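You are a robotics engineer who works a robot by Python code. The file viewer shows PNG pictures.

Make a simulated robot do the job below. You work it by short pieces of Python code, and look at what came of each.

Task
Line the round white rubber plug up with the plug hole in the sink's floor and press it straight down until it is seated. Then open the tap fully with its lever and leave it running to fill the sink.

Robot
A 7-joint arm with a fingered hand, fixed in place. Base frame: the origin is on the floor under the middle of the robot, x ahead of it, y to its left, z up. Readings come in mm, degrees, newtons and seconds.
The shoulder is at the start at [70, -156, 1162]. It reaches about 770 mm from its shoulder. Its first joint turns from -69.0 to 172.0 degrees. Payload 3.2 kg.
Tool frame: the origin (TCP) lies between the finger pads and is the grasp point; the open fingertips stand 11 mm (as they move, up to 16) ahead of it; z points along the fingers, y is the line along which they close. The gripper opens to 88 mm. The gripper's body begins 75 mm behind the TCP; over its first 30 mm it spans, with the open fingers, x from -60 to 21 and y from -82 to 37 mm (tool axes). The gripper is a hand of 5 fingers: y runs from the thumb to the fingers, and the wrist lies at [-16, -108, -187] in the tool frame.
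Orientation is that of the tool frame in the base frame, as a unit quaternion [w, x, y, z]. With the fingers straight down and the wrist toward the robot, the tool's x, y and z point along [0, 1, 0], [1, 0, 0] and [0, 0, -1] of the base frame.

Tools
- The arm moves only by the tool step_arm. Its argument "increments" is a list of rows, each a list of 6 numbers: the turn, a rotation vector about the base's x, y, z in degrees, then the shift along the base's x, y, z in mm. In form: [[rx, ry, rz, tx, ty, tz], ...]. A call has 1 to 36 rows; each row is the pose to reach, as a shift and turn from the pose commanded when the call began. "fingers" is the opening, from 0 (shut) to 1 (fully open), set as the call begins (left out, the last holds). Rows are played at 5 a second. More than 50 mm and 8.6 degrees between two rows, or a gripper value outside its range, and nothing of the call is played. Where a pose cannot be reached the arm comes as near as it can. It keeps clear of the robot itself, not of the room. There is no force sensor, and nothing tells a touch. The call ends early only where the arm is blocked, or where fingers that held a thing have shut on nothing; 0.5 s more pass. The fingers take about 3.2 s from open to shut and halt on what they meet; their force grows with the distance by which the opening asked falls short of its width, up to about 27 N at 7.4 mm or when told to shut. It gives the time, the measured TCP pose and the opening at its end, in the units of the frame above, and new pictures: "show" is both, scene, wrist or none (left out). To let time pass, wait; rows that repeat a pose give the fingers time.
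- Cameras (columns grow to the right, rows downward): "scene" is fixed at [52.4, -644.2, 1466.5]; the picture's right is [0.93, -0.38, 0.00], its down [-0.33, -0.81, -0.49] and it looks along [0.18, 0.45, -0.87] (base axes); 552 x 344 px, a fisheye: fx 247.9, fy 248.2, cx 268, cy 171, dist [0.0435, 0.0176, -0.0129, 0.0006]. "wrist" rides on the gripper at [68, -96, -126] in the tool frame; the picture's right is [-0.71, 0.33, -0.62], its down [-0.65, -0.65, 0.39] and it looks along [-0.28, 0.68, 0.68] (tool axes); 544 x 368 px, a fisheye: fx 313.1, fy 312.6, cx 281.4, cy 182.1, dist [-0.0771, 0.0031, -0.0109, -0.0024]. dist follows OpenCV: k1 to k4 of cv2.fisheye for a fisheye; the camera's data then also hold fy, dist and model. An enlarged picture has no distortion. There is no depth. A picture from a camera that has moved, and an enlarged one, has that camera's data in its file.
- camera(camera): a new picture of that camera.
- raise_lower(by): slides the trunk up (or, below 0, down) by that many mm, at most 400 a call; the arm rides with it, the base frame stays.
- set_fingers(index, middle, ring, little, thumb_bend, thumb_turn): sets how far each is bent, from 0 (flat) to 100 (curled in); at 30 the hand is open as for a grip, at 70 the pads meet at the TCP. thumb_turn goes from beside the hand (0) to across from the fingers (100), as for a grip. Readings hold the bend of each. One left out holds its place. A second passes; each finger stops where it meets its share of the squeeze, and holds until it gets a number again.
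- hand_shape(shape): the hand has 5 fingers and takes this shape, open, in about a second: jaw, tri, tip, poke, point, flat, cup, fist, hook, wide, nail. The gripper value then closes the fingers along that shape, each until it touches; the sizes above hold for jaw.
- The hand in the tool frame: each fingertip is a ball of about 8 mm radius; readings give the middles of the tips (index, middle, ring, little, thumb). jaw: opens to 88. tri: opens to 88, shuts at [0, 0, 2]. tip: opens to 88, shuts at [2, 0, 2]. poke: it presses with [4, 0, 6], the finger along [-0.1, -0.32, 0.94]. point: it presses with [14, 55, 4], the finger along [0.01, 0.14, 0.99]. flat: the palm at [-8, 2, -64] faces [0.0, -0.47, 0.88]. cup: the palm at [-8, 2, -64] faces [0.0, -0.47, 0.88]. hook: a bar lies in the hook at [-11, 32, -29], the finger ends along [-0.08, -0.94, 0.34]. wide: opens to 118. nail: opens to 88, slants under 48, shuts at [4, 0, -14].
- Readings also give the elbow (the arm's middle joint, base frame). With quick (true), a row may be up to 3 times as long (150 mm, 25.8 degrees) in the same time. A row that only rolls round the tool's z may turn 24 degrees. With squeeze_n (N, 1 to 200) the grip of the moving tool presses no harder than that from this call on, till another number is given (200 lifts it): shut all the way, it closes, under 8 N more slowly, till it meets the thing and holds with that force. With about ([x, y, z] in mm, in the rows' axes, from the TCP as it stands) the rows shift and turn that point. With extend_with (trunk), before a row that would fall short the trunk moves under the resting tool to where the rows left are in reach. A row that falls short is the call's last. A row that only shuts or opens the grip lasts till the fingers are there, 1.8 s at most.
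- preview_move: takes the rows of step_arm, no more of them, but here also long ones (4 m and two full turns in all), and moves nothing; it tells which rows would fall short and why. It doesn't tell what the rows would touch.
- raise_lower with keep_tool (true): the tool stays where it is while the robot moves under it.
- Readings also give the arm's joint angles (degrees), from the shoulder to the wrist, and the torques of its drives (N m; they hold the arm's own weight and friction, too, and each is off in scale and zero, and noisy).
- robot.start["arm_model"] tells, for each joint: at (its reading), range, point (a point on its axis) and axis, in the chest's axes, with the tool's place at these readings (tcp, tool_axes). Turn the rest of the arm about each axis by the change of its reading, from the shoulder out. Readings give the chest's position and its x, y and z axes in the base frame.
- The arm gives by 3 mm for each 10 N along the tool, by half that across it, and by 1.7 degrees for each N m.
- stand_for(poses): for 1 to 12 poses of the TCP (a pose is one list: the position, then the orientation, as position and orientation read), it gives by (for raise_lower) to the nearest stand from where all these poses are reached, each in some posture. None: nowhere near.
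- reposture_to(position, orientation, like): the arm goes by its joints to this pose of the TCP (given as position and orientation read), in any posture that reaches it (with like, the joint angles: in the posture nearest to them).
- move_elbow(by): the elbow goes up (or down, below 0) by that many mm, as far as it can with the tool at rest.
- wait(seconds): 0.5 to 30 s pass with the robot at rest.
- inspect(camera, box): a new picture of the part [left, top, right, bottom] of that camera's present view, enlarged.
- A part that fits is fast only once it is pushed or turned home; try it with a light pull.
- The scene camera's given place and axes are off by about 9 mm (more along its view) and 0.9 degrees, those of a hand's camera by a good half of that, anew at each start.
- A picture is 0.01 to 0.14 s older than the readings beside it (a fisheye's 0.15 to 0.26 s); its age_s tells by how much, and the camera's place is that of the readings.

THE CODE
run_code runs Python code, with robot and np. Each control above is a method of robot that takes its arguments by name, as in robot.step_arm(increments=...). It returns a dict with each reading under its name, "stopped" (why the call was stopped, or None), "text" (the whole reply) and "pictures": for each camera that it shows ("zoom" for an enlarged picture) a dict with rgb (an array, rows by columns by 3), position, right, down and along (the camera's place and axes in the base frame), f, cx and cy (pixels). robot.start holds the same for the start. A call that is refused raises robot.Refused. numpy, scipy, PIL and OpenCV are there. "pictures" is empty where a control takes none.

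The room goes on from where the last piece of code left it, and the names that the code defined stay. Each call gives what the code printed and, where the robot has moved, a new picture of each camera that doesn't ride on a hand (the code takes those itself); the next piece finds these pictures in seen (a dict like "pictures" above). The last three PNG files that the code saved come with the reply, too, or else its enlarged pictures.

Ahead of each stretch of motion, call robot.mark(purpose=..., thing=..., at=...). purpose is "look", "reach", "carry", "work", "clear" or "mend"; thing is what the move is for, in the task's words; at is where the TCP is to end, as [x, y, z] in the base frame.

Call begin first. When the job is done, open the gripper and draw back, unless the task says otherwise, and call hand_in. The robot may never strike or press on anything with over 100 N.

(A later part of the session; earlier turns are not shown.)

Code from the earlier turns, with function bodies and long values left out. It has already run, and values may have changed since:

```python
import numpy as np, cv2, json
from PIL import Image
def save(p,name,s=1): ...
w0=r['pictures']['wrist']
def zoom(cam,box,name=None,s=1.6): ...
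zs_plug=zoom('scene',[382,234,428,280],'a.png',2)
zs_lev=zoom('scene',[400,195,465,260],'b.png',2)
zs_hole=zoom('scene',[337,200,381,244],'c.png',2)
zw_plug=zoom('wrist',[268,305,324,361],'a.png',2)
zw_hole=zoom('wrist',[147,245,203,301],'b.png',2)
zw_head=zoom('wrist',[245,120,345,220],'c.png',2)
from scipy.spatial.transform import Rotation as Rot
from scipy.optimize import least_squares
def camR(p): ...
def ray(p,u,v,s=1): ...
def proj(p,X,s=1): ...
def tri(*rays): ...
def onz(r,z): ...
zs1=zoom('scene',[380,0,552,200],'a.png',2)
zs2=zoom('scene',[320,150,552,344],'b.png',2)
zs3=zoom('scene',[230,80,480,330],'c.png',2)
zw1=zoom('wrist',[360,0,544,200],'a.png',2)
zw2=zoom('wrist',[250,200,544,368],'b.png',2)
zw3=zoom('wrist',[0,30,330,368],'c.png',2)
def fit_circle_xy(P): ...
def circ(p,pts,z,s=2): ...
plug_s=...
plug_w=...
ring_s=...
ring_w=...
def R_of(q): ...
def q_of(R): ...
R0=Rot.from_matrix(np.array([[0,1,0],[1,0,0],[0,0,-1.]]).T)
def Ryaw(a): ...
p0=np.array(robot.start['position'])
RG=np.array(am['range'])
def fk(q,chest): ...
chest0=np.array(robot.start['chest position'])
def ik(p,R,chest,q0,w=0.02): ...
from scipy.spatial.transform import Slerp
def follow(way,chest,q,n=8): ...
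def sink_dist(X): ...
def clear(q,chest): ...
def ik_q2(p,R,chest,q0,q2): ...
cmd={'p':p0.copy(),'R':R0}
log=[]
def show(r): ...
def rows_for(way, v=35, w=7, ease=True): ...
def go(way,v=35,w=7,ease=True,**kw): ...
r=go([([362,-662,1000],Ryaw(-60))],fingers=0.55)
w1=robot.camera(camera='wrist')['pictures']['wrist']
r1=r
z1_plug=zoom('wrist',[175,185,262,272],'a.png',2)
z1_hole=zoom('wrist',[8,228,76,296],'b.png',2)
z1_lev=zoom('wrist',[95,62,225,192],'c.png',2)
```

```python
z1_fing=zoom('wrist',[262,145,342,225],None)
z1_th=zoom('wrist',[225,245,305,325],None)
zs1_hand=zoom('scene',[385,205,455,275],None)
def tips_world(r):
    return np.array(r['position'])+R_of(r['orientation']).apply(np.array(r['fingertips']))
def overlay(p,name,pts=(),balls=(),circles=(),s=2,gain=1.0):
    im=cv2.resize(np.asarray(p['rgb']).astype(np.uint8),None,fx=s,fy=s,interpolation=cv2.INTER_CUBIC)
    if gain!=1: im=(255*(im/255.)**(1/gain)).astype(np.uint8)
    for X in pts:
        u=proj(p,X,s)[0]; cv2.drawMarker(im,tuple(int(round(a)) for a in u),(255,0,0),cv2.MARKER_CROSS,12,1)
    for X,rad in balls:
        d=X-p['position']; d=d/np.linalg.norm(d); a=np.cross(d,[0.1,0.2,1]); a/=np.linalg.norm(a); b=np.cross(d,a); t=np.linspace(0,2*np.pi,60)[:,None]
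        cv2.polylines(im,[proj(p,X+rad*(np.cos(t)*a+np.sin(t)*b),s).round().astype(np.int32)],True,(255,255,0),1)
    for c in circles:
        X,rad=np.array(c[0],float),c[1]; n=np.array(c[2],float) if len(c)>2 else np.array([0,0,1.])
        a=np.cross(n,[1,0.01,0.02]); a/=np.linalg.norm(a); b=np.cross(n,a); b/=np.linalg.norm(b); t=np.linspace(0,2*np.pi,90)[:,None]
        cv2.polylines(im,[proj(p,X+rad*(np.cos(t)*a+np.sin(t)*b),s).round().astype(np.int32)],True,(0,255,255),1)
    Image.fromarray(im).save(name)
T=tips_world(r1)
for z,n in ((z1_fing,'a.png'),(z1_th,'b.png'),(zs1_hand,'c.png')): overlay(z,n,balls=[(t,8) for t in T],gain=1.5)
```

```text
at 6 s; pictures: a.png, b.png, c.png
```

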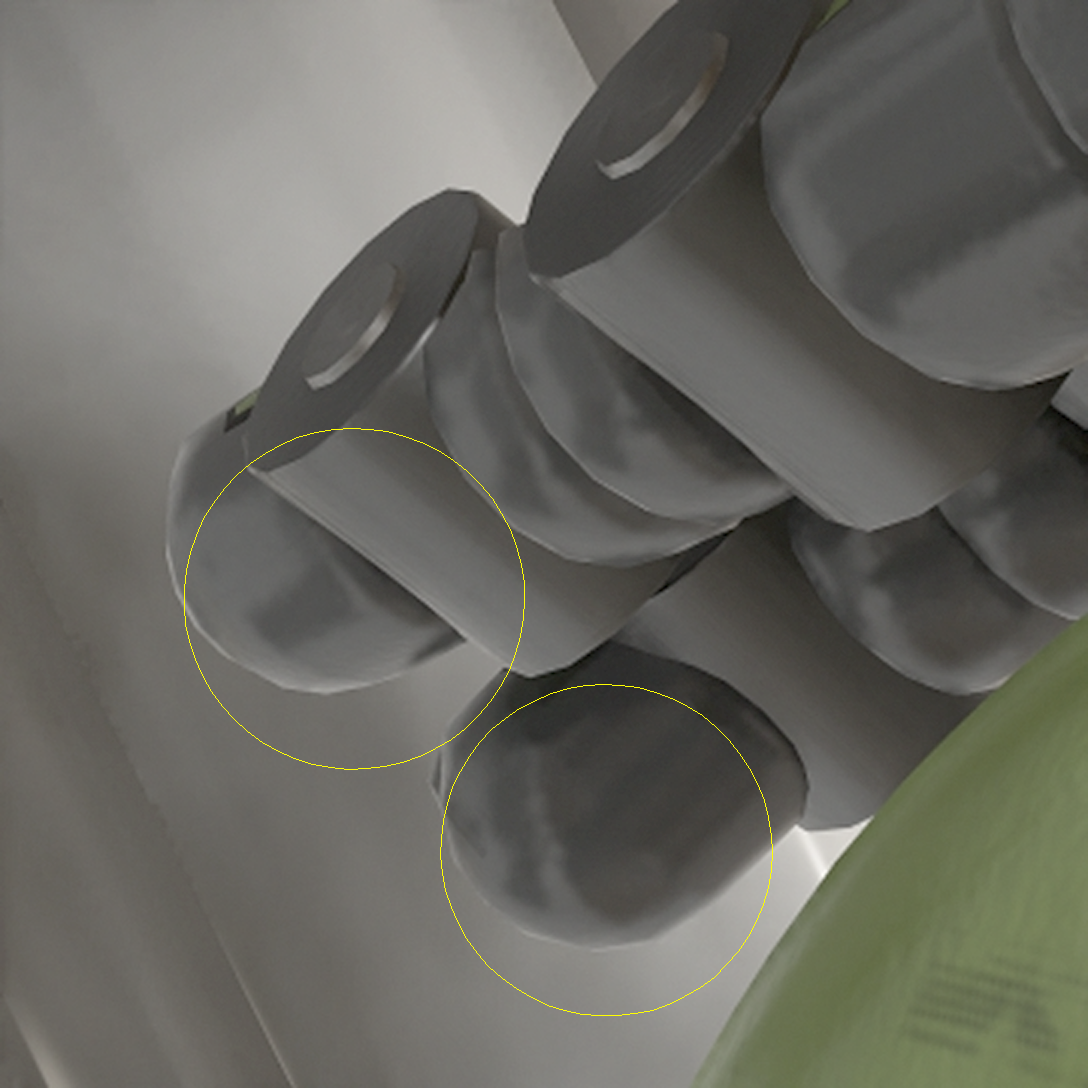

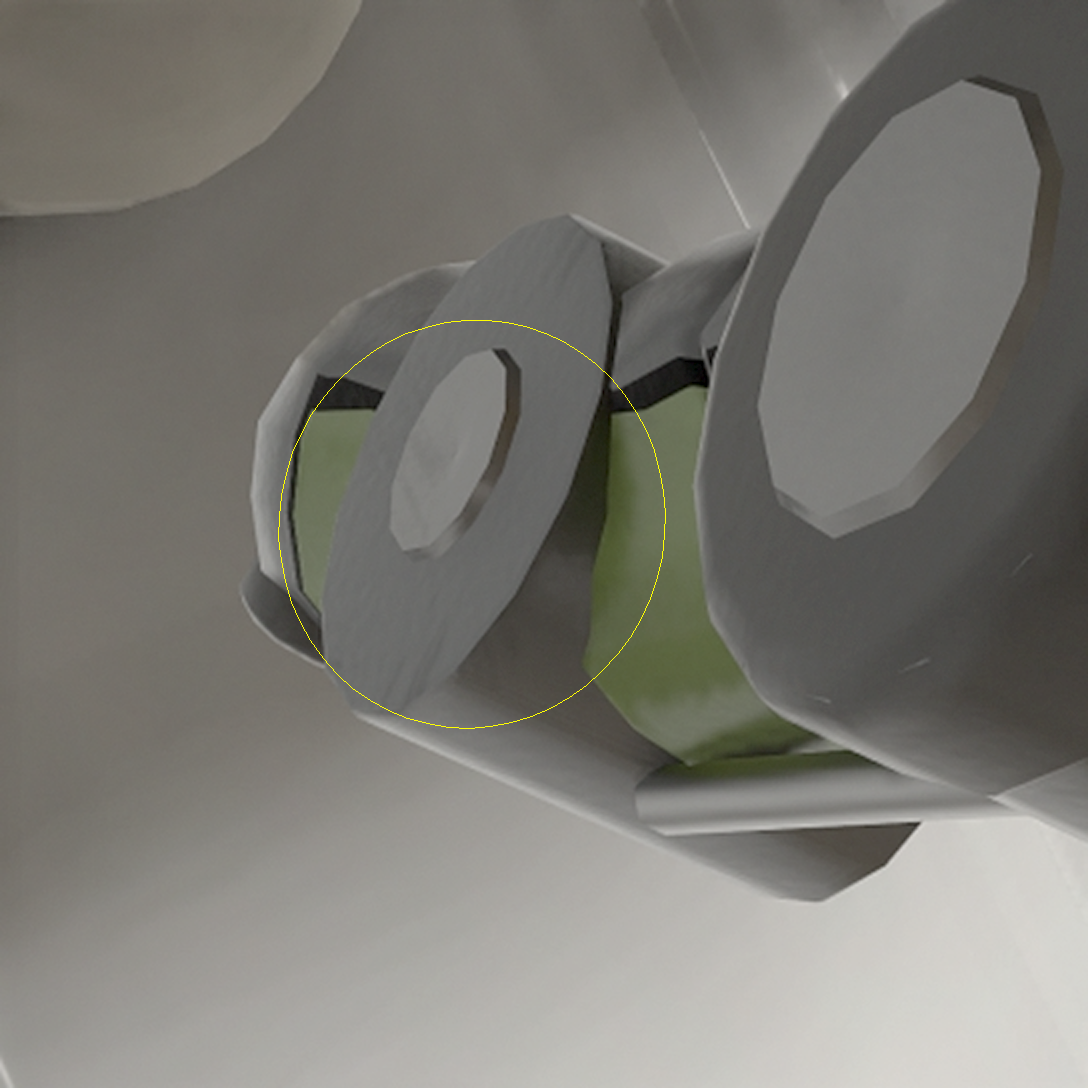

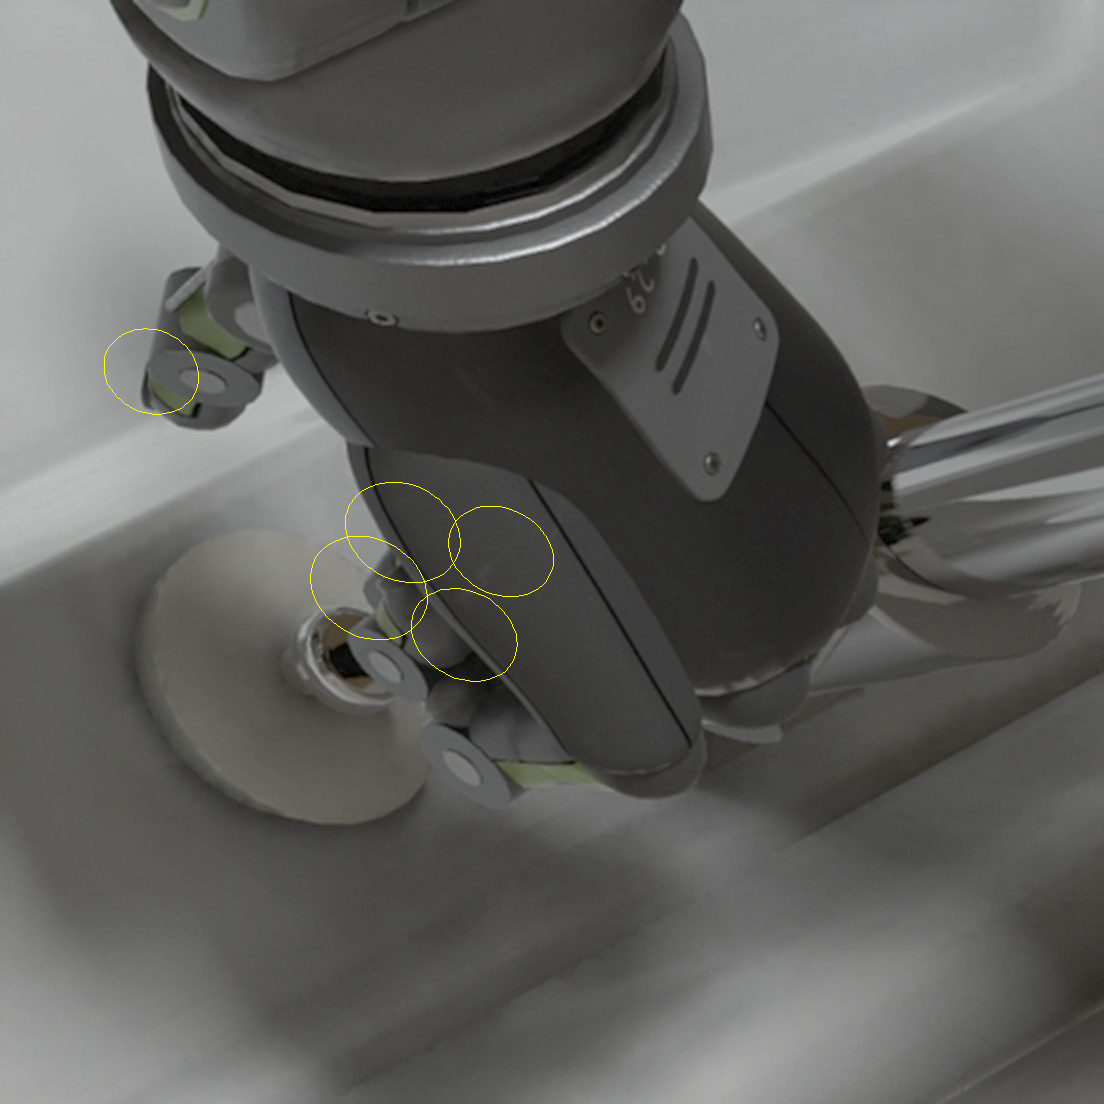

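```python
views={'w0':robot.start,'w1':r1}
OBS=[]  # (kind,name,pic,view,pts,s,sigma_px)
def add(kind,name,pic,view,pts,sig=2,s=2): OBS.append((kind,name,pic,view,np.atleast_2d(np.array(pts,float)),s,sig))
add('c','plug',zs_plug,'s',plug_s); add('c','plug',zw_plug,'w0',plug_w)
add('c','plug',z1_plug,'w1',[(203,440),(222,330),(290,213),(400,130),(525,102),(650,128),(780,213),(920,425),(944,550),(922,690),(830,832),(680,903),(500,885),(380,815),(270,692),(212,550)],4)
add('c','ring',zs_hole,'s',ring_s); add('c','ring',zw_hole,'w0',ring_w)
add('c','ring',z1_hole,'w1',[(405,520),(425,450),(500,362),(620,300),(745,280),(850,298),(920,352),(941,420),(915,495),(840,575),(720,643),(600,659),(490,637),(425,585)])
add('p','grate',zs_hole,'s',(516,550)); add('p','grate',zw_hole,'w0',(553,528)); add('p','grate',z1_hole,'w1',(701,467))
add('p','knob',zs_plug,'s',(613,467),4); add('p','knob',zw_plug,'w0',(663,508),4); add('p','knob',z1_plug,'w1',(788,380),8)
add('p','pin',zs_lev,'s',(494,250)); add('p','pin',z1_lev,'w1',(623,307))
add('p','screw',zs2,'s',(483,541)); add('p','screw',zw2,'w0',(474,826))
add('p','cup',zs1,'s',(571,679),3); add('p','cup',zw1,'w0',(776,910),4)
add('p','mark',zs3,'s',(17,1041)); add('p','mark',zw3,'w0',(341,1028))
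add('p','green',zs3,'s',(27,482)); add('p','green',zw3,'w0',(129,715))
add('p','red',zs3,'s',(302,167)); add('p','red',w0,'w0',(147,194),2,2.5)
add('p','blue',zs3,'s',(261,152)); add('p','blue',w0,'w0',(104,189),2,2.5)
add('b',0,z1_fing,'w1',[(168,540),(185,615),(230,665),(320,694),(400,674)],30)
add('b',1,z1_fing,'w1',[(436,800),(455,870),(510,925),(595,949),(660,937)],30)
add('b',4,z1_th,'w1',[(251,490),(262,415),(300,355),(360,300),(440,266)],30)
add('bs',(4,'w1'),zs1_hand,'s',[(150,400),(170,424),(200,430),(235,418)],8)
INIT={'plug':[385,-695,903,30],'ring':[453,-528,623,43],'grate':[453,-528,615],'knob':[385,-695,930],'pin':[460,-630,1010],'screw':[204,-798,1147],'cup':[360,-498,1348],'mark':[-144,-800,465],'green':[58,-145,262],'red':[795,264,324],'blue':[725,316,349]}
def corrected(pic,view,S):
    q=dict(pic); R=camR(pic); o=np.array(pic['position'],float)
    if view=='s':
        o=o+S['sc'][:3]; R=Rot.from_rotvec(S['sc'][3:],degrees=True).as_matrix()@R
    else:
        o=o+R@S['wc'][:3]; R=R@Rot.from_rotvec(S['wc'][3:],degrees=True).as_matrix()
        if 'v'+view in S:
            e=S['v'+view]; dR=Rot.from_rotvec(e[3:],degrees=True).as_matrix(); c=np.array(views[view]['position'])
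            o=c+dR@(o-c)+e[:3]; R=dR@R
    q['position']=o; q['right'],q['down'],q['along']=R.T
    return q
def bundle(verbose=True):
    names={'sc':np.zeros(6),'wc':np.zeros(6),**{'v'+v:np.zeros(6) for v in views},**{k:np.array(v,float) for k,v in INIT.items()}}
    idx={};n=0
    for k,v in names.items(): idx[k]=slice(n,n+len(v)); n+=len(v)
    x0=np.concatenate(list(names.values()))
    pre=[]
    for kind,name,pic,view,pts,s,sig in OBS:
        Rc=camR(pic); D=np.array([Rc.T@ray(pic,u,v,s)[1] for u,v in pts])
        ang=np.linalg.norm(ray(pic,*(pts[0]+[.7,.7]),s)[1]-ray(pic,*pts[0],s)[1])
        pre.append((D,np.hypot(sig*ang,0.0004)))
    def res(x,split=False):
        S={k:x[i] for k,i in idx.items()}
        out=[S['sc']/[6,6,6,.55,.55,.55],S['wc']/[3,3,4,.3,.3,.3]]+[S['v'+v]/[.4,.4,.4,.12,.12,.12] for v in views]
        for (kind,name,pic,view,pts,s,sig),(D,sa) in zip(OBS,pre):
            c=corrected(pic,view,S); o=c['position']; d=D@np.array([c['right'],c['down'],c['along']])
            if kind=='p':
                v=S[name][:3]-o; out.append((v/np.linalg.norm(v)-d[0])/sa)
            elif kind=='c':
                X=S[name]; t=(X[2]-o[2])/d[:,2]; P=o+d*t[:,None]; out.append((np.linalg.norm(P[:,:2]-X[:2],axis=1)-X[3])/t/sa)
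            else:
                X=tips_world(views[view])[name] if kind=='b' else tips_world(views[name[1]])[name[0]]
                out.append((np.linalg.norm(np.cross(X-o,d),axis=1)-8)/np.linalg.norm(X-o)/sa)
        return out if split else np.concatenate(out)
    s=least_squares(res,x0,loss='soft_l1',f_scale=2); C=np.linalg.inv(s.jac.T@s.jac); sd=np.sqrt(np.diag(C))
    S={k:s.x[i] for k,i in idx.items()}
    if verbose:
        for k in S: print(k,S[k],'+-',sd[idx[k]])
        print([(o[1],o[3],round(float(np.sqrt((e**2).mean())),1)) for o,e in zip(OBS,res(s.x,True)[2+len(views):])])
    return S
S=bundle()
```

```text
sc [-0.88  9.28 -7.27 -0.21  0.12 -0.36] +- [2.3  1.95 2.03 0.19 0.18 0.27]
wc [ 0.24  4.49  2.27  0.64  0.06 -0.03] +- [0.75 0.91 1.48 0.2  0.14 0.2 ]
vw0 [ 0.1   0.14 -0.1   0.14 -0.06  0.04] +- [0.39 0.4  0.39 0.12 0.11 0.11]
vw1 [-0.23  0.01  0.06 -0.06  0.09  0.02] +- [0.41 0.39 0.39 0.11 0.12 0.11]
plug [ 384.18 -690.78  902.9    29.9 ] +- [0.61 0.89 1.13 0.15]
ring [ 456.97 -526.18  618.17   42.95] +- [1.76 1.37 2.77 0.23]
grate [ 456.72 -525.84  605.56] +- [1.88 1.42 3.25]
knob [ 384.   -690.25  929.21] +- [0.7  1.   1.33]
pin [ 459.14 -624.9  1001.81] +- [1.27 1.11 1.42]
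screw [ 204.4  -791.49 1143.64] +- [1.08 1.55 1.23]
cup [ 351.42 -494.6  1343.8 ] +- [2.14 1.63 1.53]
mark [-142.49 -797.79  455.02] +- [ 4.01  4.43 12.36]
green [  60.84 -136.74  237.43] +- [ 4.27  8.59 25.46]
red [880.74 360.33 196.26] +- [46.59 53.06 73.83]
blue [824.44 450.7  180.98] +- [47.9  65.45 83.21]
[('plug', 's', 0.4), ('plug', 'w0', 0.9), ('plug', 'w1', 0.6), ('ring', 's', 0.6), ('ring', 'w0', 0.9), ('ring', 'w1', 1.0), ('grate', 's', 0.1), ('grate', 'w0', 0.1), ('grate', 'w1', 0.2), ('knob', 's', 0.0), ('knob', 'w0', 0.0), ('knob', 'w1', 0.0), ('pin', 's', 0.2), ('pin', 'w1', 0.1), ('screw', 's', 0.4), ('screw', 'w0', 0.3), ('cup', 's', 0.8), ('cup', 'w0', 0.4), ('mark', 's', 0.2), ('mark', 'w0', 0.4), ('green', 's', 0.1), ('green', 'w0', 0.1), ('red', 's', 0.1), ('red', 'w0', 0.1), ('blue', 's', 0.0), ('blue', 'w0', 0.0), (0, 'w1', 0.6), (1, 'w1', 0.5), (4, 'w1', 0.2), ((4, 'w1'), 's', 0.6)]
at 6 s; pictures: none, as the robot has not moved
```

```python
c=corrected(z1_plug,'w1',S)
def level(c,pts,xy,z0=910,s=2):
    def f(x):
        P=np.array([onz(ray(c,u,v,s),x[0]) for u,v in pts]); return np.linalg.norm(P[:,:2]-xy,axis=1)-x[1]
    r=least_squares(f,[z0,10]); return r.x,np.std(r.fun).round(2)
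xy=S['plug'][:2]
print('plug bottom',level(c,[(181,385),(161,520),(185,650),(260,780),(370,868),(500,910)],xy,895))
print('stem base',level(c,[(568,432),(560,462),(572,505),(605,535),(632,541)],xy))
print('knob lower',level(c,[(610,322),(590,380),(598,440),(640,510),(700,553),(750,561)],xy,920))
print('knob upper',level(c,[(645,395),(680,470),(750,530),(805,535),(855,510),(897,420),(880,355),(800,262),(740,247),(690,262)],xy,925))
cl=corrected(z1_lev,'w1',S); cs=corrected(zs_lev,'s',S)
print('pin top',circ(cl,[(556,285),(572,257),(600,252),(650,271),(690,320),(675,358),(645,363),(590,342)],S['pin'][2]))
print('pin base',level(cl,[(413,597),(425,625),(460,641),(495,641)],S['pin'][:2],960))
print('flange',circ(cs,[(279,700),(290,660),(330,627),(290,770),(330,830),(400,882),(470,901),(540,878)],893),circ(cl,[(745,885),(800,930),(860,953),(920,959),(980,942)],893))
def ony(r,y):
    o,d=r; return o+d*(y-o[1])/d[1]
for y in (-614,-616,-618,-620):
    P=np.array([ony(ray(cl,u,v,2),y) for u,v in [(275,485),(240,520),(227,600),(240,720),(280,840),(330,912),(385,940),(425,915),(440,800),(422,670),(370,550),(320,497)]])
    print(y,fit_circle_xy(P[:,[0,2]]))
for y in (-630,-633,-636):
    P=np.array([ony(ray(cl,u,v,2),y) for u,v in [(550,583),(578,650),(594,720),(599,790),(590,860),(565,905)]]+[ony(ray(cs,u,v,2),y) for u,v in [(206,440),(270,410),(350,372),(417,337)]])
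    print(y,fit_circle_xy(P[:6,[0,2]]))
for y in (-646,-649,-652):
    P=np.array([ony(ray(cl,u,v,2),y) for u,v in [(620,475),(670,520),(715,600),(738,690),(741,780),(725,845),(695,878)]])
    print(y,fit_circle_xy(P[:,[0,2]]))
print('stay',[onz(ray(corrected(zs3,'s',S),u,v,2),z) for u,v,z in [(750,210,1120),(1035,505,1120),(750,210,1140),(1035,505,1140)]])
print('head',tri(ray(corrected(zs3,'s',S),628,297,2),ray(corrected(zw_head,'w0',S),360,810,2)))
```

```text
plug bottom (array([890.69,  27.65]), np.float64(0.06))
stem base (array([906.59,   5.05]), np.float64(0.13))
knob lower (array([920.68,  10.45]), np.float64(0.1))
knob upper (array([926.41,  10.08]), np.float64(0.2))
pin top (array([ 459.04, -624.99]), np.float64(5.205926941086928), np.float64(0.050736912087616506))
pin base (array([956.48,   4.39]), np.float64(0.14))
flange (array([ 458.85, -705.24]), np.float64(28.98483203768249), np.float64(0.206004299569285)) (array([ 457.66, -701.88]), np.float64(27.615116427714128), np.float64(0.09444744019577764))
-614 (array([454.86, 944.25]), np.float64(22.770715671161074), np.float64(0.7326930618422965))
-616 (array([457.35, 939.14]), np.float64(23.429567426398762), np.float64(0.7538929273552574))
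-618 (array([459.85, 934.03]), np.float64(24.088419181669124), np.float64(0.775092792868188))
-620 (array([462.34, 928.92]), np.float64(24.74727093691075), np.float64(0.7962926583811378))
-630 (array([454.91, 942.31]), np.float64(21.747445268150926), np.float64(0.09313266264197982))
-633 (array([457.95, 936.02]), np.float64(22.51389823816054), np.float64(0.09641497028788173))
-636 (array([460.99, 929.72]), np.float64(23.280351208052426), np.float64(0.09969727793390283))
-646 (array([456.33, 940.84]), np.float64(22.53421547107552), np.float64(0.10869031643580697))
-649 (array([458.93, 935.49]), np.float64(23.202738265159496), np.float64(0.11191483313245586))
-652 (array([461.53, 930.15]), np.float64(23.87126105926873), np.float64(0.11513934982920267))
stay [array([ 500.74, -498.17, 1120.  ]), array([ 488.93, -688.67, 1120.  ]), array([ 474.26, -506.23, 1140.  ]), array([ 463.14, -685.5 , 1140.  ])]
head (array([ 472.33, -493.44, 1039.45]), [0.8, 0.8])
at 6 s; pictures: none, as the robot has not moved
```

```python
robot.mark(purpose='reach',thing='round white rubber plug',at=[384.5,-690.5,926.5])
r2=go([([382,-687,962],Ryaw(-65)),([384.5,-690.5,945],Ryaw(-65)),([384.5,-690.5,926.7],Ryaw(-65))],v=18,fingers=0.42)
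w2=robot.camera(camera='wrist')['pictures']['wrist']; save(w2,'a.png',2)
views['w2']=r2
u=proj(corrected(w2,'w2',S),[384,-690.5,912])[0]; print(u)
z2_plug=zoom('wrist',[int(u[0]-55),int(u[1]-55),int(u[0]+55),int(u[1]+55)])
def plug_circles(xy,zt): return [([*xy,zt],29.9),([*xy,zt-12.2],27.65),([*xy,zt+17.8],10.45),([*xy,zt+23.5],10.1)]
overlay(corrected(z2_plug,'w2',S),'b.png',balls=[(t,8) for t in tips_world(r2)[[0,1,4]]],circles=plug_circles(xy,902.9),gain=1.4)
print(tips_world(r2))
```

```text
stopped None
time_s 7.4
position [385.9, -690.0, 927.0]
orientation [-0.001, 0.977, 0.214, 0.0]
width 39.5
bend [54.0, 54.0, 95.0, 96.0, 53.0, 100.0]
fingertips [[9.5, 27.1, 3.1], [-9.6, 26.2, 3.2], [-28.4, -4.0, -46.9], [-42.0, -6.9, -53.1], [0.8, -25.7, 1.7]]
joint angles [102.8, 28.9, -80.7, 57.5, -92.7, 48.8, 154.3]
joint torques [9.33, -2.69, -6.63, -2.23, 0.36, -0.52, -0.03]
elbow [267.5, -299.0, 1144.2]
chest position [0.1, -2.0, 1101.0]
[267.31 242.92]
[[ 405.86 -710.64  923.85]
 [ 388.13 -717.81  923.74]
 [ 358.45 -698.33  973.9 ]
 [ 344.88 -701.39  980.1 ]
 [ 375.88 -666.32  925.35]]
at 7 s; pictures: scene, a.png, b.png
```

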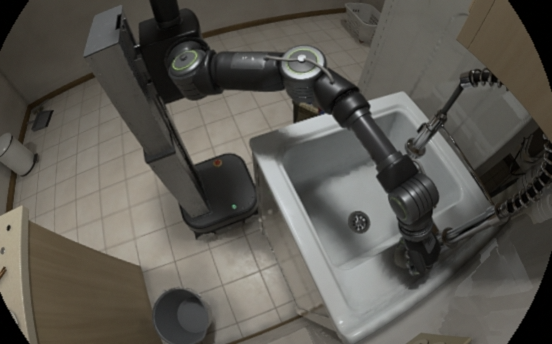

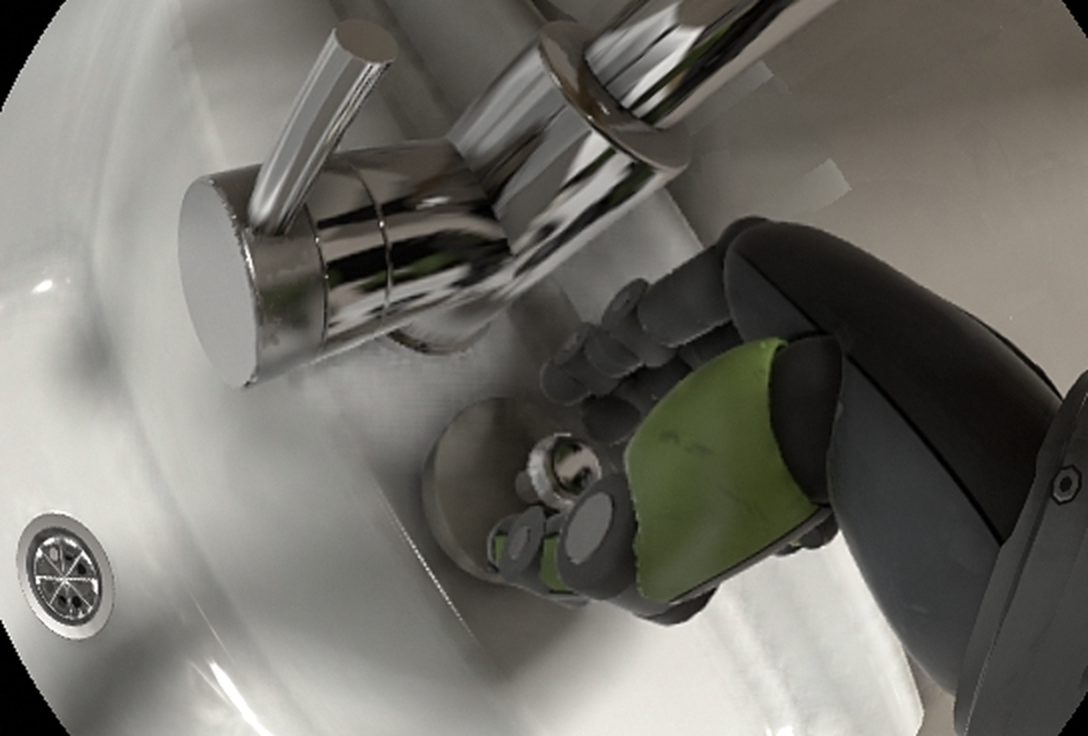

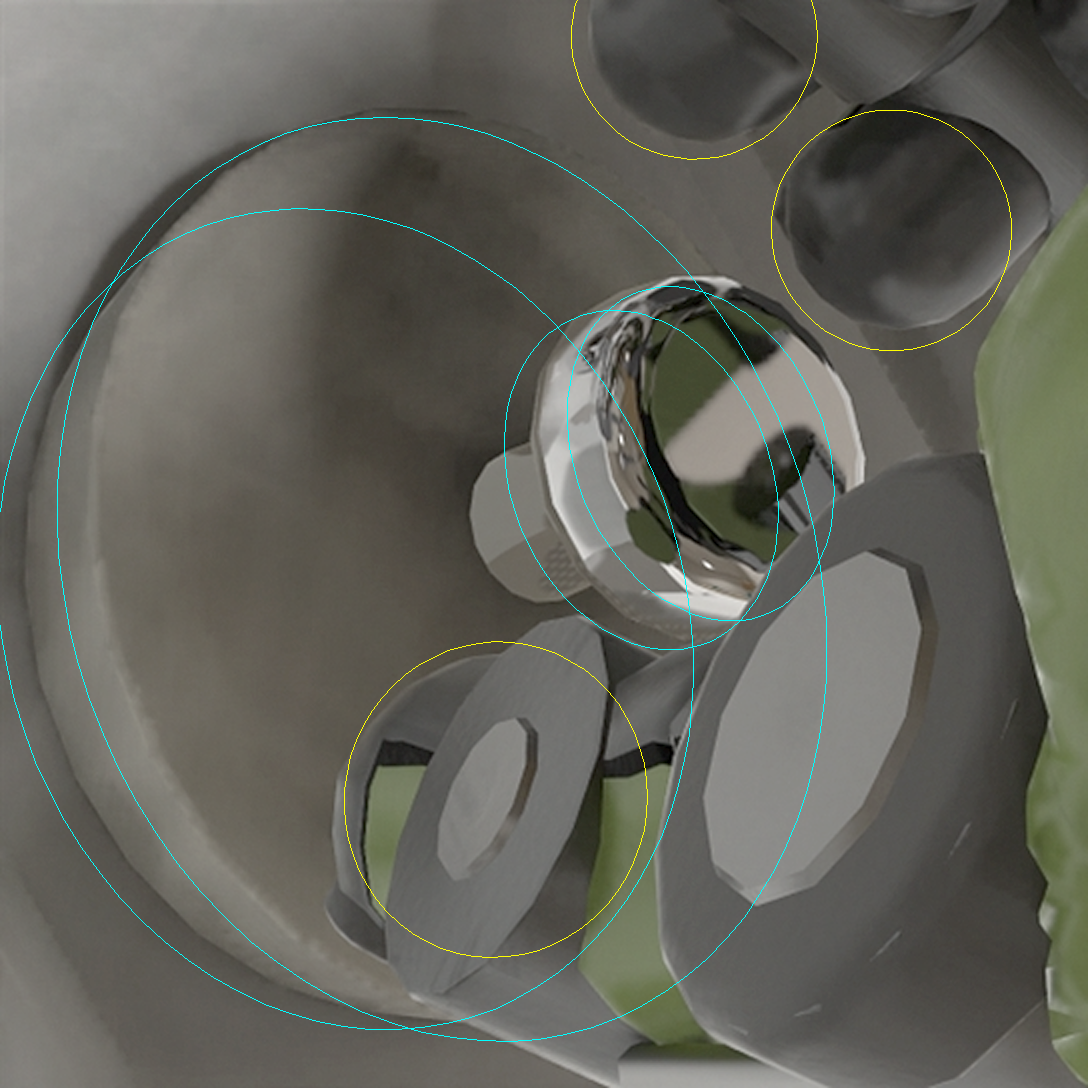

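```python
z2_hole=zoom('wrist',[0,250,76,326],'a.png',2)
z2_lev=zoom('wrist',[75,0,275,200],'b.png',2)
zs2_hand=zoom('scene',[385,225,450,290])
overlay(corrected(zs2_hand,'s',S),'c.png',balls=[(t,8) for t in tips_world(r2)[[0,1,4]]],circles=plug_circles(xy,902.9),gain=1.6)
```

```text
at 7 s; pictures: a.png, b.png, c.png
```

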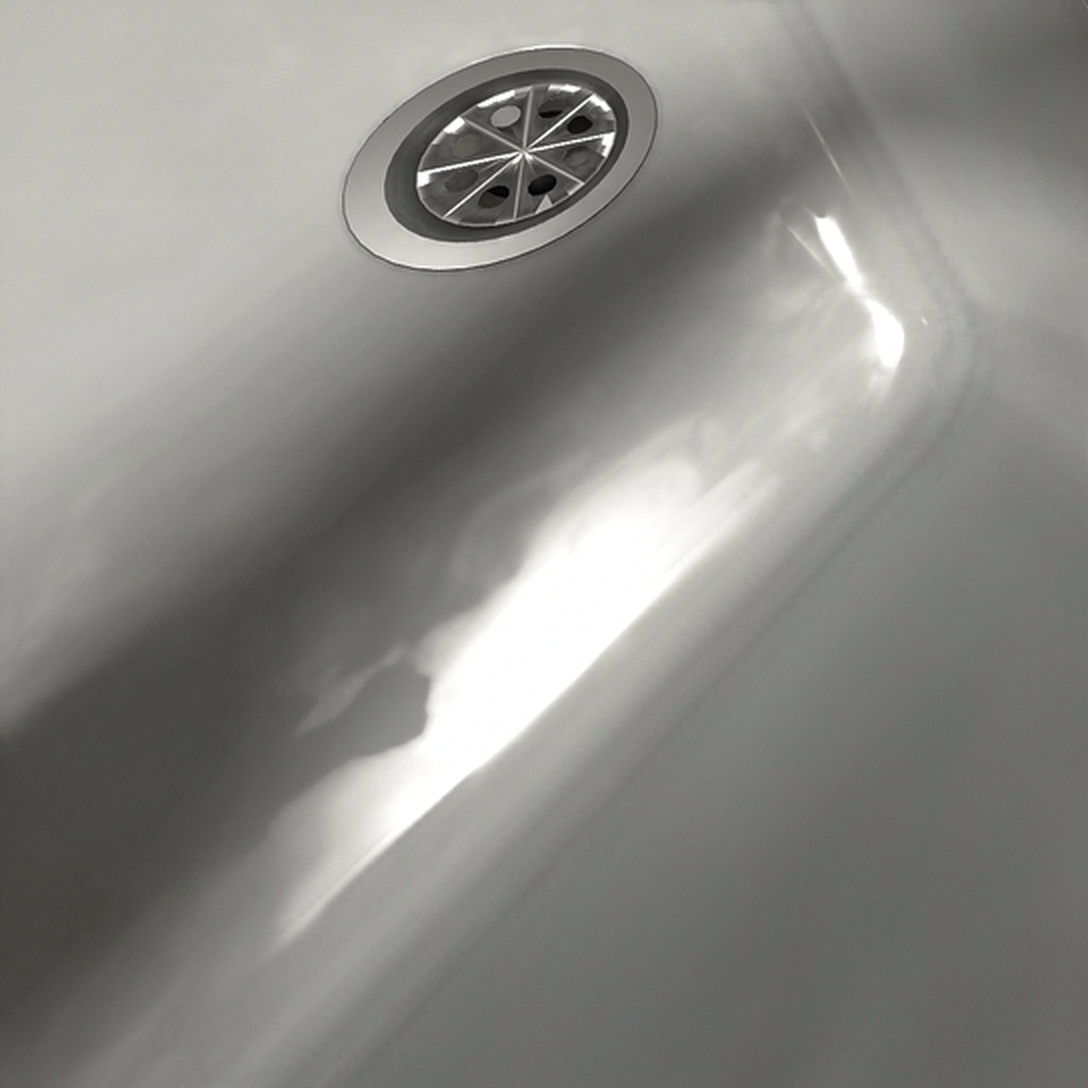

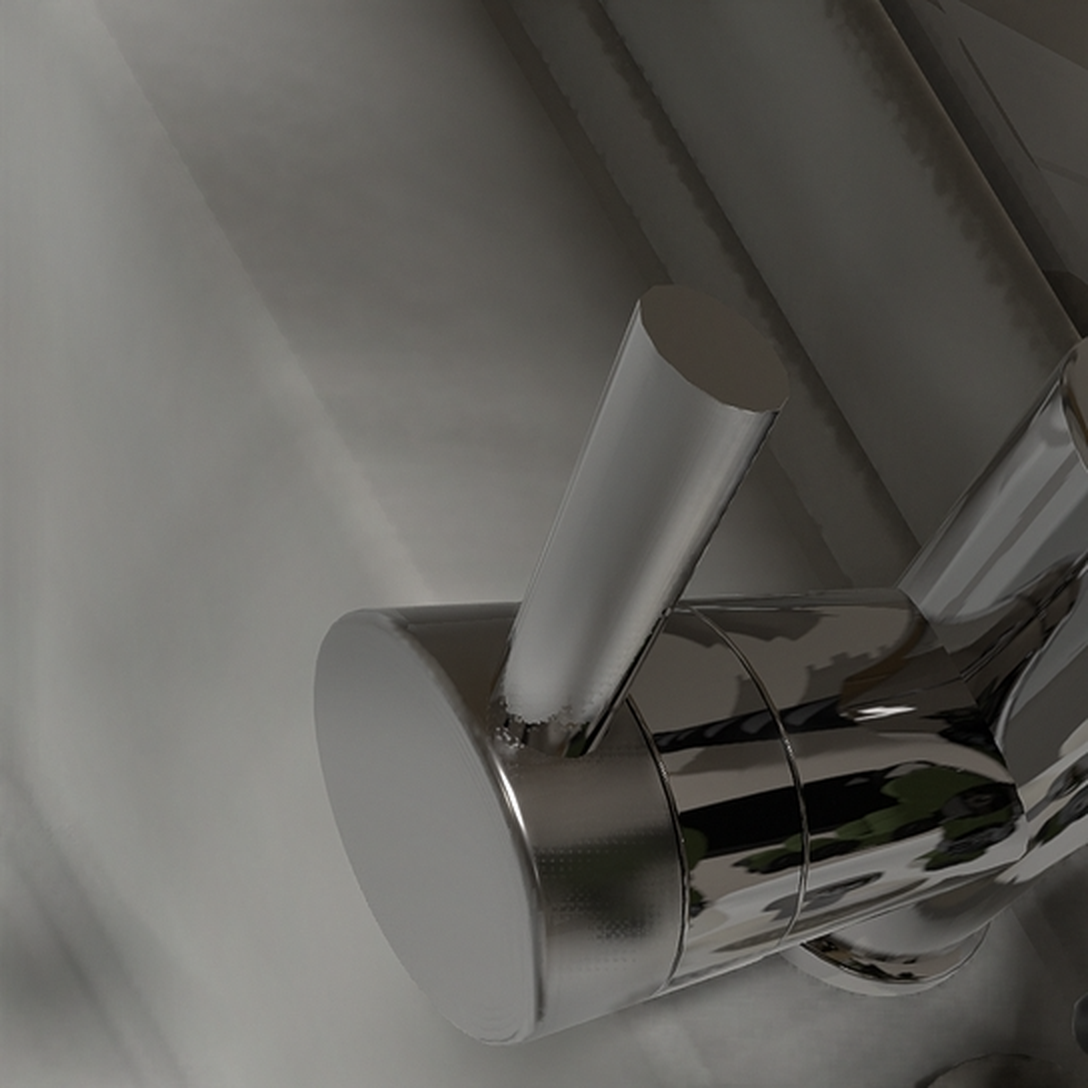

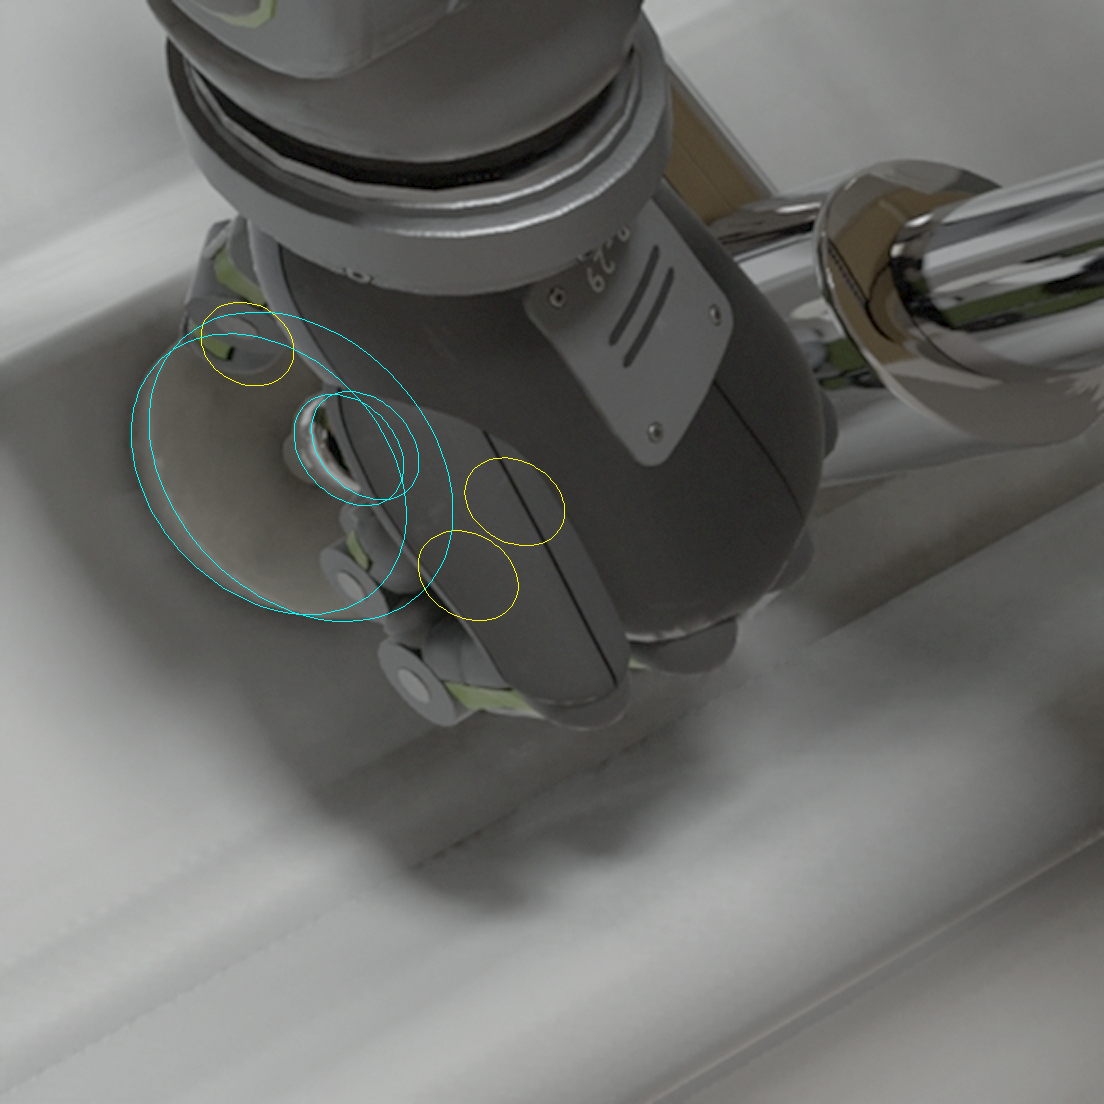

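```python
add('c','plug',z2_plug,'w2',[(91,500),(105,375),(165,232),(260,148),(400,110),(520,116),(105,630),(155,770),(235,885),(310,950)],5)
add('p','grate',z2_hole,'w2',(524,153)); add('c','ring',z2_hole,'w2',[(342,205),(360,148),(420,88),(500,53),(570,45),(630,62),(657,115),(635,175),(570,232),(500,261),(440,269),(370,251)])
add('p','pin',z2_lev,'w2',(714,348))
add('b',0,z2_plug,'w2',[(590,30),(605,85),(650,128),(705,141),(750,130)],20)
add('b',1,z2_plug,'w2',[(783,230),(805,285),(850,321),(900,330),(945,315)],20)
add('b',4,z2_plug,'w2',[(333,820),(340,765),(370,715),(420,675),(480,657)],20)
S=bundle()
def true_pose(view):
    r=views[view]; e=S['v'+view]
    return np.array(r['position'])+e[:3], Rot.from_rotvec(e[3:],degrees=True)*R_of(r['orientation'])
P,R=true_pose('w2'); print('knob middle in tool',R.inv().apply(S['plug'][:3]+[0,0,20.7]-P))
```

```text
sc [-0.96 10.48 -7.49 -0.33  0.14 -0.51] +- [2.09 1.72 1.8  0.15 0.16 0.27]
wc [-0.51  4.38  2.84  0.46  0.22 -0.07] +- [0.64 0.7  1.31 0.17 0.13 0.19]
vw0 [ 0.18  0.23 -0.24  0.17 -0.08  0.05] +- [0.4  0.41 0.41 0.12 0.11 0.11]
vw1 [-0.39 -0.75  0.33 -0.09 -0.02 -0.03] +- [0.33 0.47 0.34 0.09 0.09 0.1 ]
vw2 [ 0.08  0.87 -0.12  0.03  0.18  0.01] +- [0.33 0.49 0.35 0.09 0.11 0.11]
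plug [ 383.59 -691.66  902.94   29.9 ] +- [0.37 0.83 0.98 0.12]
ring [ 456.47 -528.05  618.37   42.97] +- [1.4  1.18 2.27 0.19]
grate [ 455.9  -527.67  606.38] +- [1.51 1.21 2.76]
knob [ 383.43 -691.08  929.2 ] +- [0.55 0.96 1.23]
pin [ 458.59 -625.89 1001.55] +- [0.79 1.06 1.09]
screw [ 203.72 -791.3  1143.9 ] +- [1.01 1.42 1.15]
cup [ 351.57 -494.48 1343.18] +- [2.   1.55 1.34]
mark [-143.03 -798.13  456.65] +- [ 3.86  4.23 12.08]
green [  61.66 -139.51  238.88] +- [ 4.14  8.4  24.84]
red [879.01 352.33 198.94] +- [44.67 50.65 70.66]
blue [822.22 441.01 185.23] +- [45.81 62.33 79.37]
[('plug', 's', 0.5), ('plug', 'w0', 0.9), ('plug', 'w1', 0.7), ('ring', 's', 0.6), ('ring', 'w0', 1.0), ('ring', 'w1', 0.8), ('grate', 's', 0.1), ('grate', 'w0', 0.2), ('grate', 'w1', 0.3), ('knob', 's', 0.0), ('knob', 'w0', 0.1), ('knob', 'w1', 0.1), ('pin', 's', 0.5), ('pin', 'w1', 0.3), ('screw', 's', 0.4), ('screw', 'w0', 0.3), ('cup', 's', 0.8), ('cup', 'w0', 0.4), ('mark', 's', 0.3), ('mark', 'w0', 0.5), ('green', 's', 0.1), ('green', 'w0', 0.1), ('red', 's', 0.1), ('red', 'w0', 0.1), ('blue', 's', 0.0), ('blue', 'w0', 0.0), (0, 'w1', 0.5), (1, 'w1', 0.5), (4, 'w1', 0.3), ((4, 'w1'), 's', 0.9), ('plug', 'w2', 0.9), ('grate', 'w2', 0.7), ('ring', 'w2', 1.0), ('pin', 'w2', 0.3), (0, 'w2', 0.3), (1, 'w2', 0.4), (4, 'w2', 1.0)]
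knob middle in tool [-3.23  1.31  3.25]
at 7 s; pictures: none, as the robot has not moved
```

```python
robot.mark(purpose='reach',thing='round white rubber plug',at=[383.5,-691.7,926.5])
d=[-2.3,-2.0,-0.3]
r3=robot.step_arm(increments=[[0,0,0,*d]]*6,fingers=0,squeeze_n=20); cmd['p']=cmd['p']+d; show(r3)
views['w3']=r3
z3_plug=zoom('wrist',[202,178,322,298])
overlay(corrected(z3_plug,'w3',S),'b.png',balls=[(t,8) for t in tips_world(r3)[[0,1,4]]],circles=plug_circles(S['plug'][:2],902.9),gain=1.4)
```

```text
stopped None
time_s 9.2
position [383.6, -692.0, 926.6]
orientation [0.0, 0.977, 0.214, 0.0]
width 17.1
bend [60.0, 63.0, 98.0, 99.0, 63.0, 100.0]
fingertips [[8.0, 19.4, 3.0], [-9.5, 14.8, 4.9], [-27.5, -3.5, -50.8], [-41.1, -6.5, -55.9], [1.3, -11.3, 1.1]]
joint angles [102.9, 29.5, -80.7, 57.1, -92.7, 48.9, 154.1]
joint torques [8.71, -2.12, -5.89, -2.15, 0.23, -0.44, -0.02]
elbow [269.2, -300.6, 1143.2]
chest position [0.0, -1.5, 1101.1]
at 9 s; pictures: scene, b.png
```

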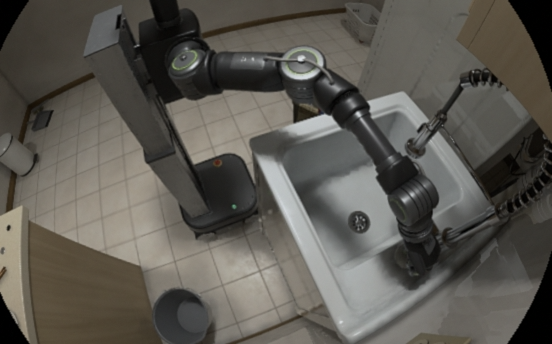

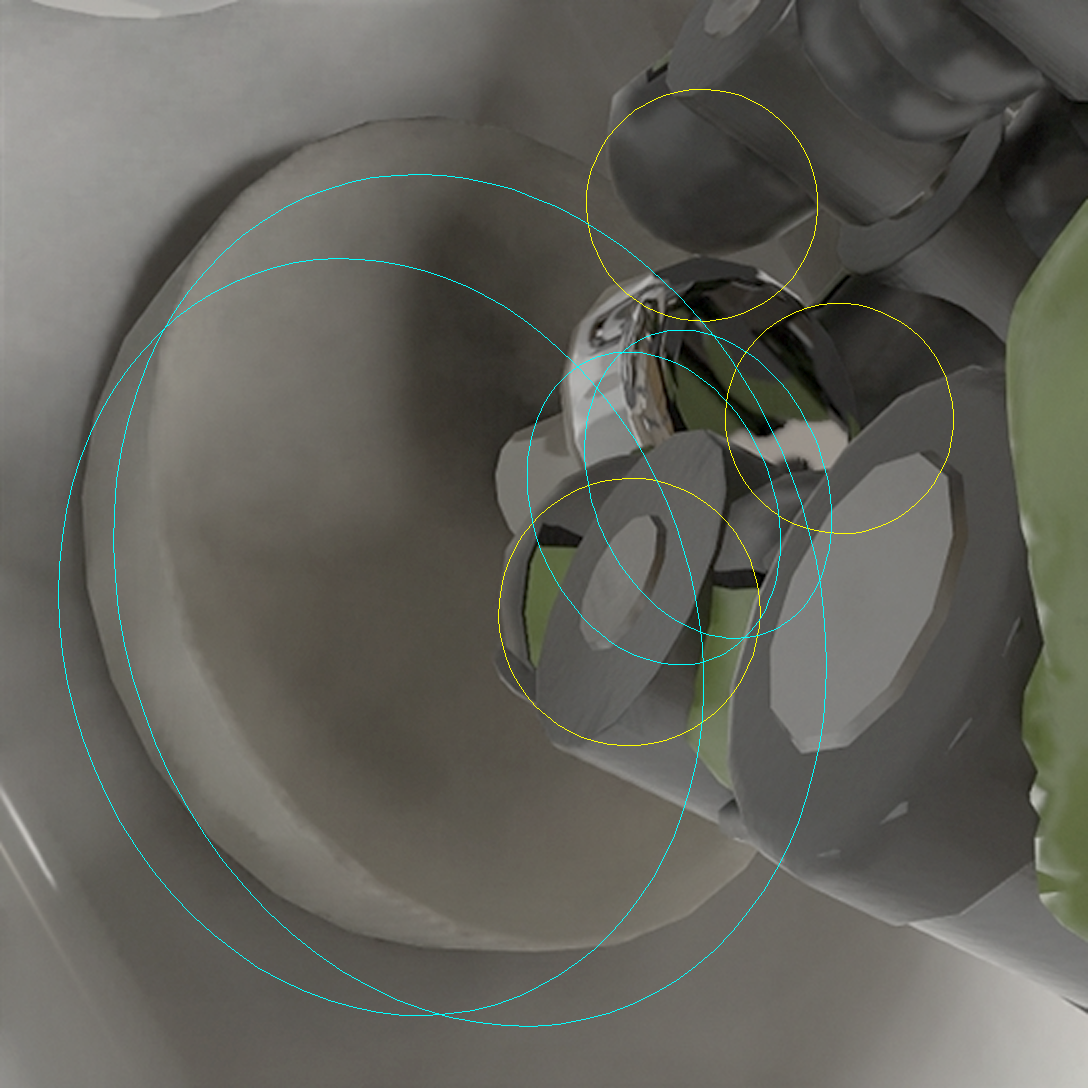

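```python
PC={'top':(29.9,0),'bot':(27.65,-12.2),'kl':(10.45,17.8),'ku':(10.1,23.5),'stem':(5.05,3.7)}
def fit_plug(items,X0):
    # items: (corrected pic, circle name, pts)
    Rs=[(k,c['position'],np.array([ray(c,u,v,2)[1] for u,v in pts])) for c,k,pts in items]
    def f(x):
        n=np.array([x[3],x[4],1]); n/=np.linalg.norm(n); out=[]
        for k,o,d in Rs:
            rad,h=PC[k]; C=x[:3]+h*n; t=((C-o)@n)/(d@n); P=o+d*t[:,None]; out.append(np.linalg.norm(P-C,axis=1)-rad)
        return np.concatenate(out)
    s=least_squares(f,[*X0,0,0]); n=np.array([s.x[3],s.x[4],1]); n/=np.linalg.norm(n)
    sd=np.sqrt(np.diag(np.linalg.inv(s.jac.T@s.jac)))*max(np.std(s.fun),0.15)
    print('plug',s.x[:3],'tilt deg (x,y)',np.degrees(s.x[3:]),'rms',np.std(s.fun).round(2),'sd',sd[:3],np.degrees(sd[3:]))
    return s.x[:3],n
def pcircles(X,n): return [(X+h*n,rad,n) for rad,h in PC.values()]
c3=corrected(z3_plug,'w3',S)
X3,n3=fit_plug([(c3,'top',[(149,440),(160,345),(205,240),(300,148),(420,116),(520,131),(600,172),(165,550),(195,655),(265,780),(350,865),(540,950),(640,936),(740,870)]),
 (c3,'bot',[(110,365),(82,490),(95,610),(150,745),(235,855),(330,920),(420,945)]),
 (c3,'kl',[(578,325),(562,385),(572,445),(610,290)]),(c3,'ku',[(622,370),(635,310),(700,255),(760,268),(820,325),(850,400)]),(c3,'stem',[(497,470),(510,438),(503,510)])],[385,-695,903])
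P,R=np.array(r3['position']),R_of(r3['orientation']); print(R.inv().apply(X3-P),R.inv().apply(n3))
overlay(c3,'b.png',circles=pcircles(X3,n3),gain=1.4)
follow([(cmd['p'],cmd['R']),([378,-685,958],Ryaw(-65)),([360,-560,955],Ryaw(-55)),([370,-530,880],Ryaw(-48)),([410,-528,750],Ryaw(-40)),([456,-528,680],Ryaw(-35)),([456,-528,640],Ryaw(-35))],np.array(r3['chest position']),np.array(r3['joint angles']))
```

```text
plug [ 386.86 -694.83  904.64] tilt deg (x,y) [-0.22 -3.16] rms 0.13 sd [0.05 0.12 0.15] [0.17 0.18]
[ 1.78  3.93 21.96] [-0.03  0.05 -1.  ]
[378, -685, 958] q [107.  27. -84.  60. -94.  52. 153.] err 0.0 elbow [ 270. -294. 1158.] wrist [ 318. -594. 1145.]
[360, -560, 955] q [116.   0. -79. 102. -83.  50. 123.] err 0.0 elbow [ 294. -185. 1208.] wrist [ 285. -481. 1142.]
[370, -530, 880] q [112.   0. -69. 107. -67.  47. 106.] err 0.0 elbow [ 304. -182. 1186.] wrist [ 286. -461. 1067.]
[410, -528, 750] q [ 94.   9. -56.  89. -49.  43.  93.] err 0.0 elbow [ 312. -218. 1104.] wrist [ 317. -471.  937.]
[456, -528, 680] q [ 81.  16. -50.  66. -49.  36.  97.] err 0.0 elbow [ 298. -243. 1047.] wrist [ 358. -480.  867.]
[456, -528, 640] q [ 73.  19. -47.  56. -46.  32.  97.] err 0.0 elbow [ 283. -255. 1017.] wrist [ 358. -480.  827.]
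at 9 s; pictures: b.png
```

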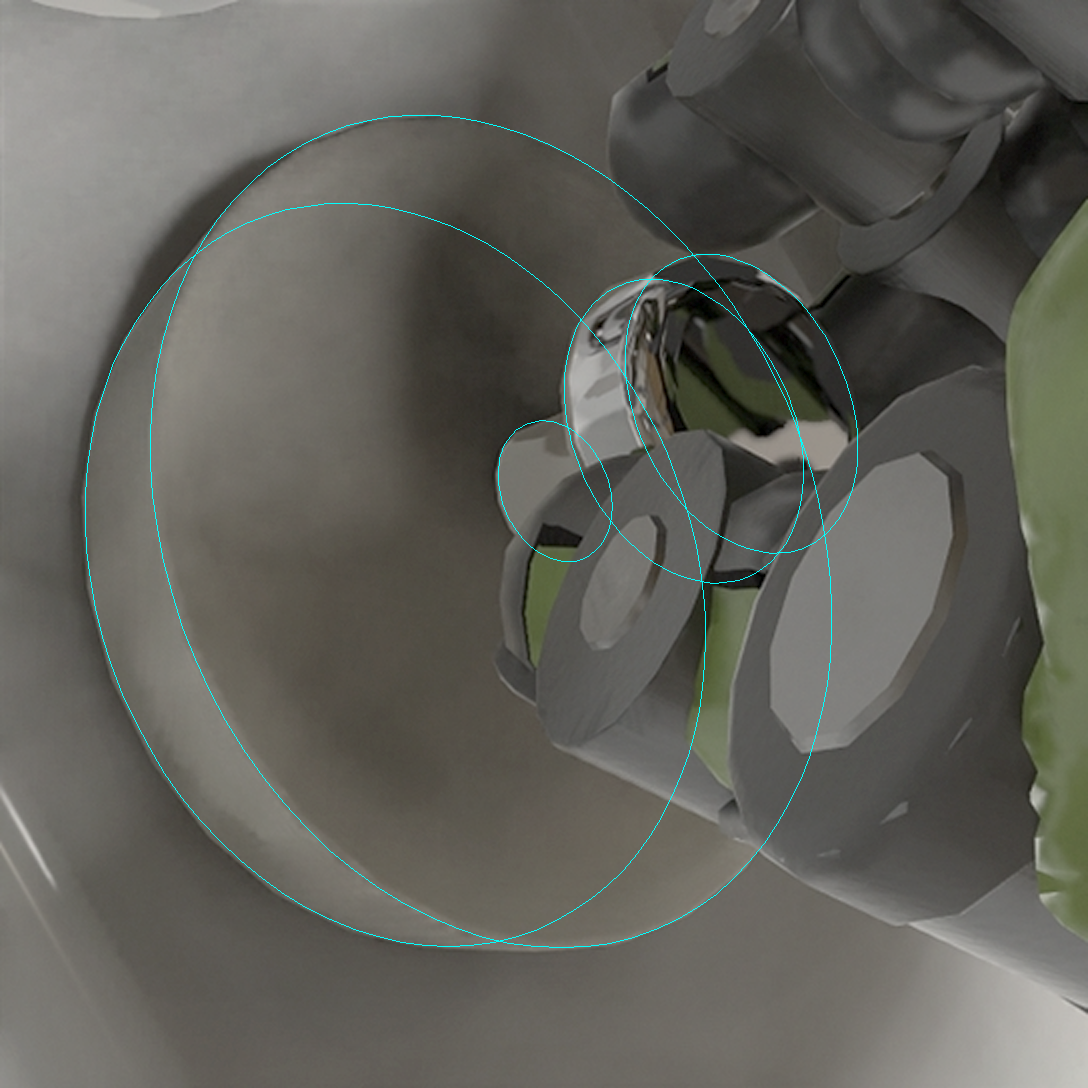

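```python
robot.mark(purpose='carry',thing='round white rubber plug',at=[456,-528,650])
r4=go([([383,-691,942],Ryaw(-65)),([376,-672,958],Ryaw(-64)),([362,-590,955],Ryaw(-57)),([362,-550,930],Ryaw(-52)),([372,-532,880],Ryaw(-46)),([415,-528,750],Ryaw(-35))],v=30)
views['w4']=r4
w4=robot.camera(camera='wrist')['pictures']['wrist']; save(w4,'a.png',2)
print(clear(np.array(r4['joint angles']),np.array(r4['chest position'])))
```

```text
stopped None
time_s 12.7
position [415.9, -527.0, 749.8]
orientation [-0.003, 0.887, 0.461, 0.0]
width 6.3
bend [64.0, 63.0, 100.0, 100.0, 67.0, 100.0]
fingertips [[9.3, 13.7, 2.3], [-9.9, 12.7, 5.5], [-28.6, -3.0, -56.4], [-42.1, -4.1, -60.1], [0.0, -10.2, 1.8]]
joint angles [97.1, 12.3, -54.1, 87.6, -52.2, 43.5, 87.8]
joint torques [9.8, -0.27, -6.53, -2.37, 0.88, 0.1, -0.03]
elbow [308.0, -230.6, 1113.5]
chest position [0.3, -1.5, 1101.2]
[203, 152, 100, 100]
at 13 s; pictures: scene, a.png
```

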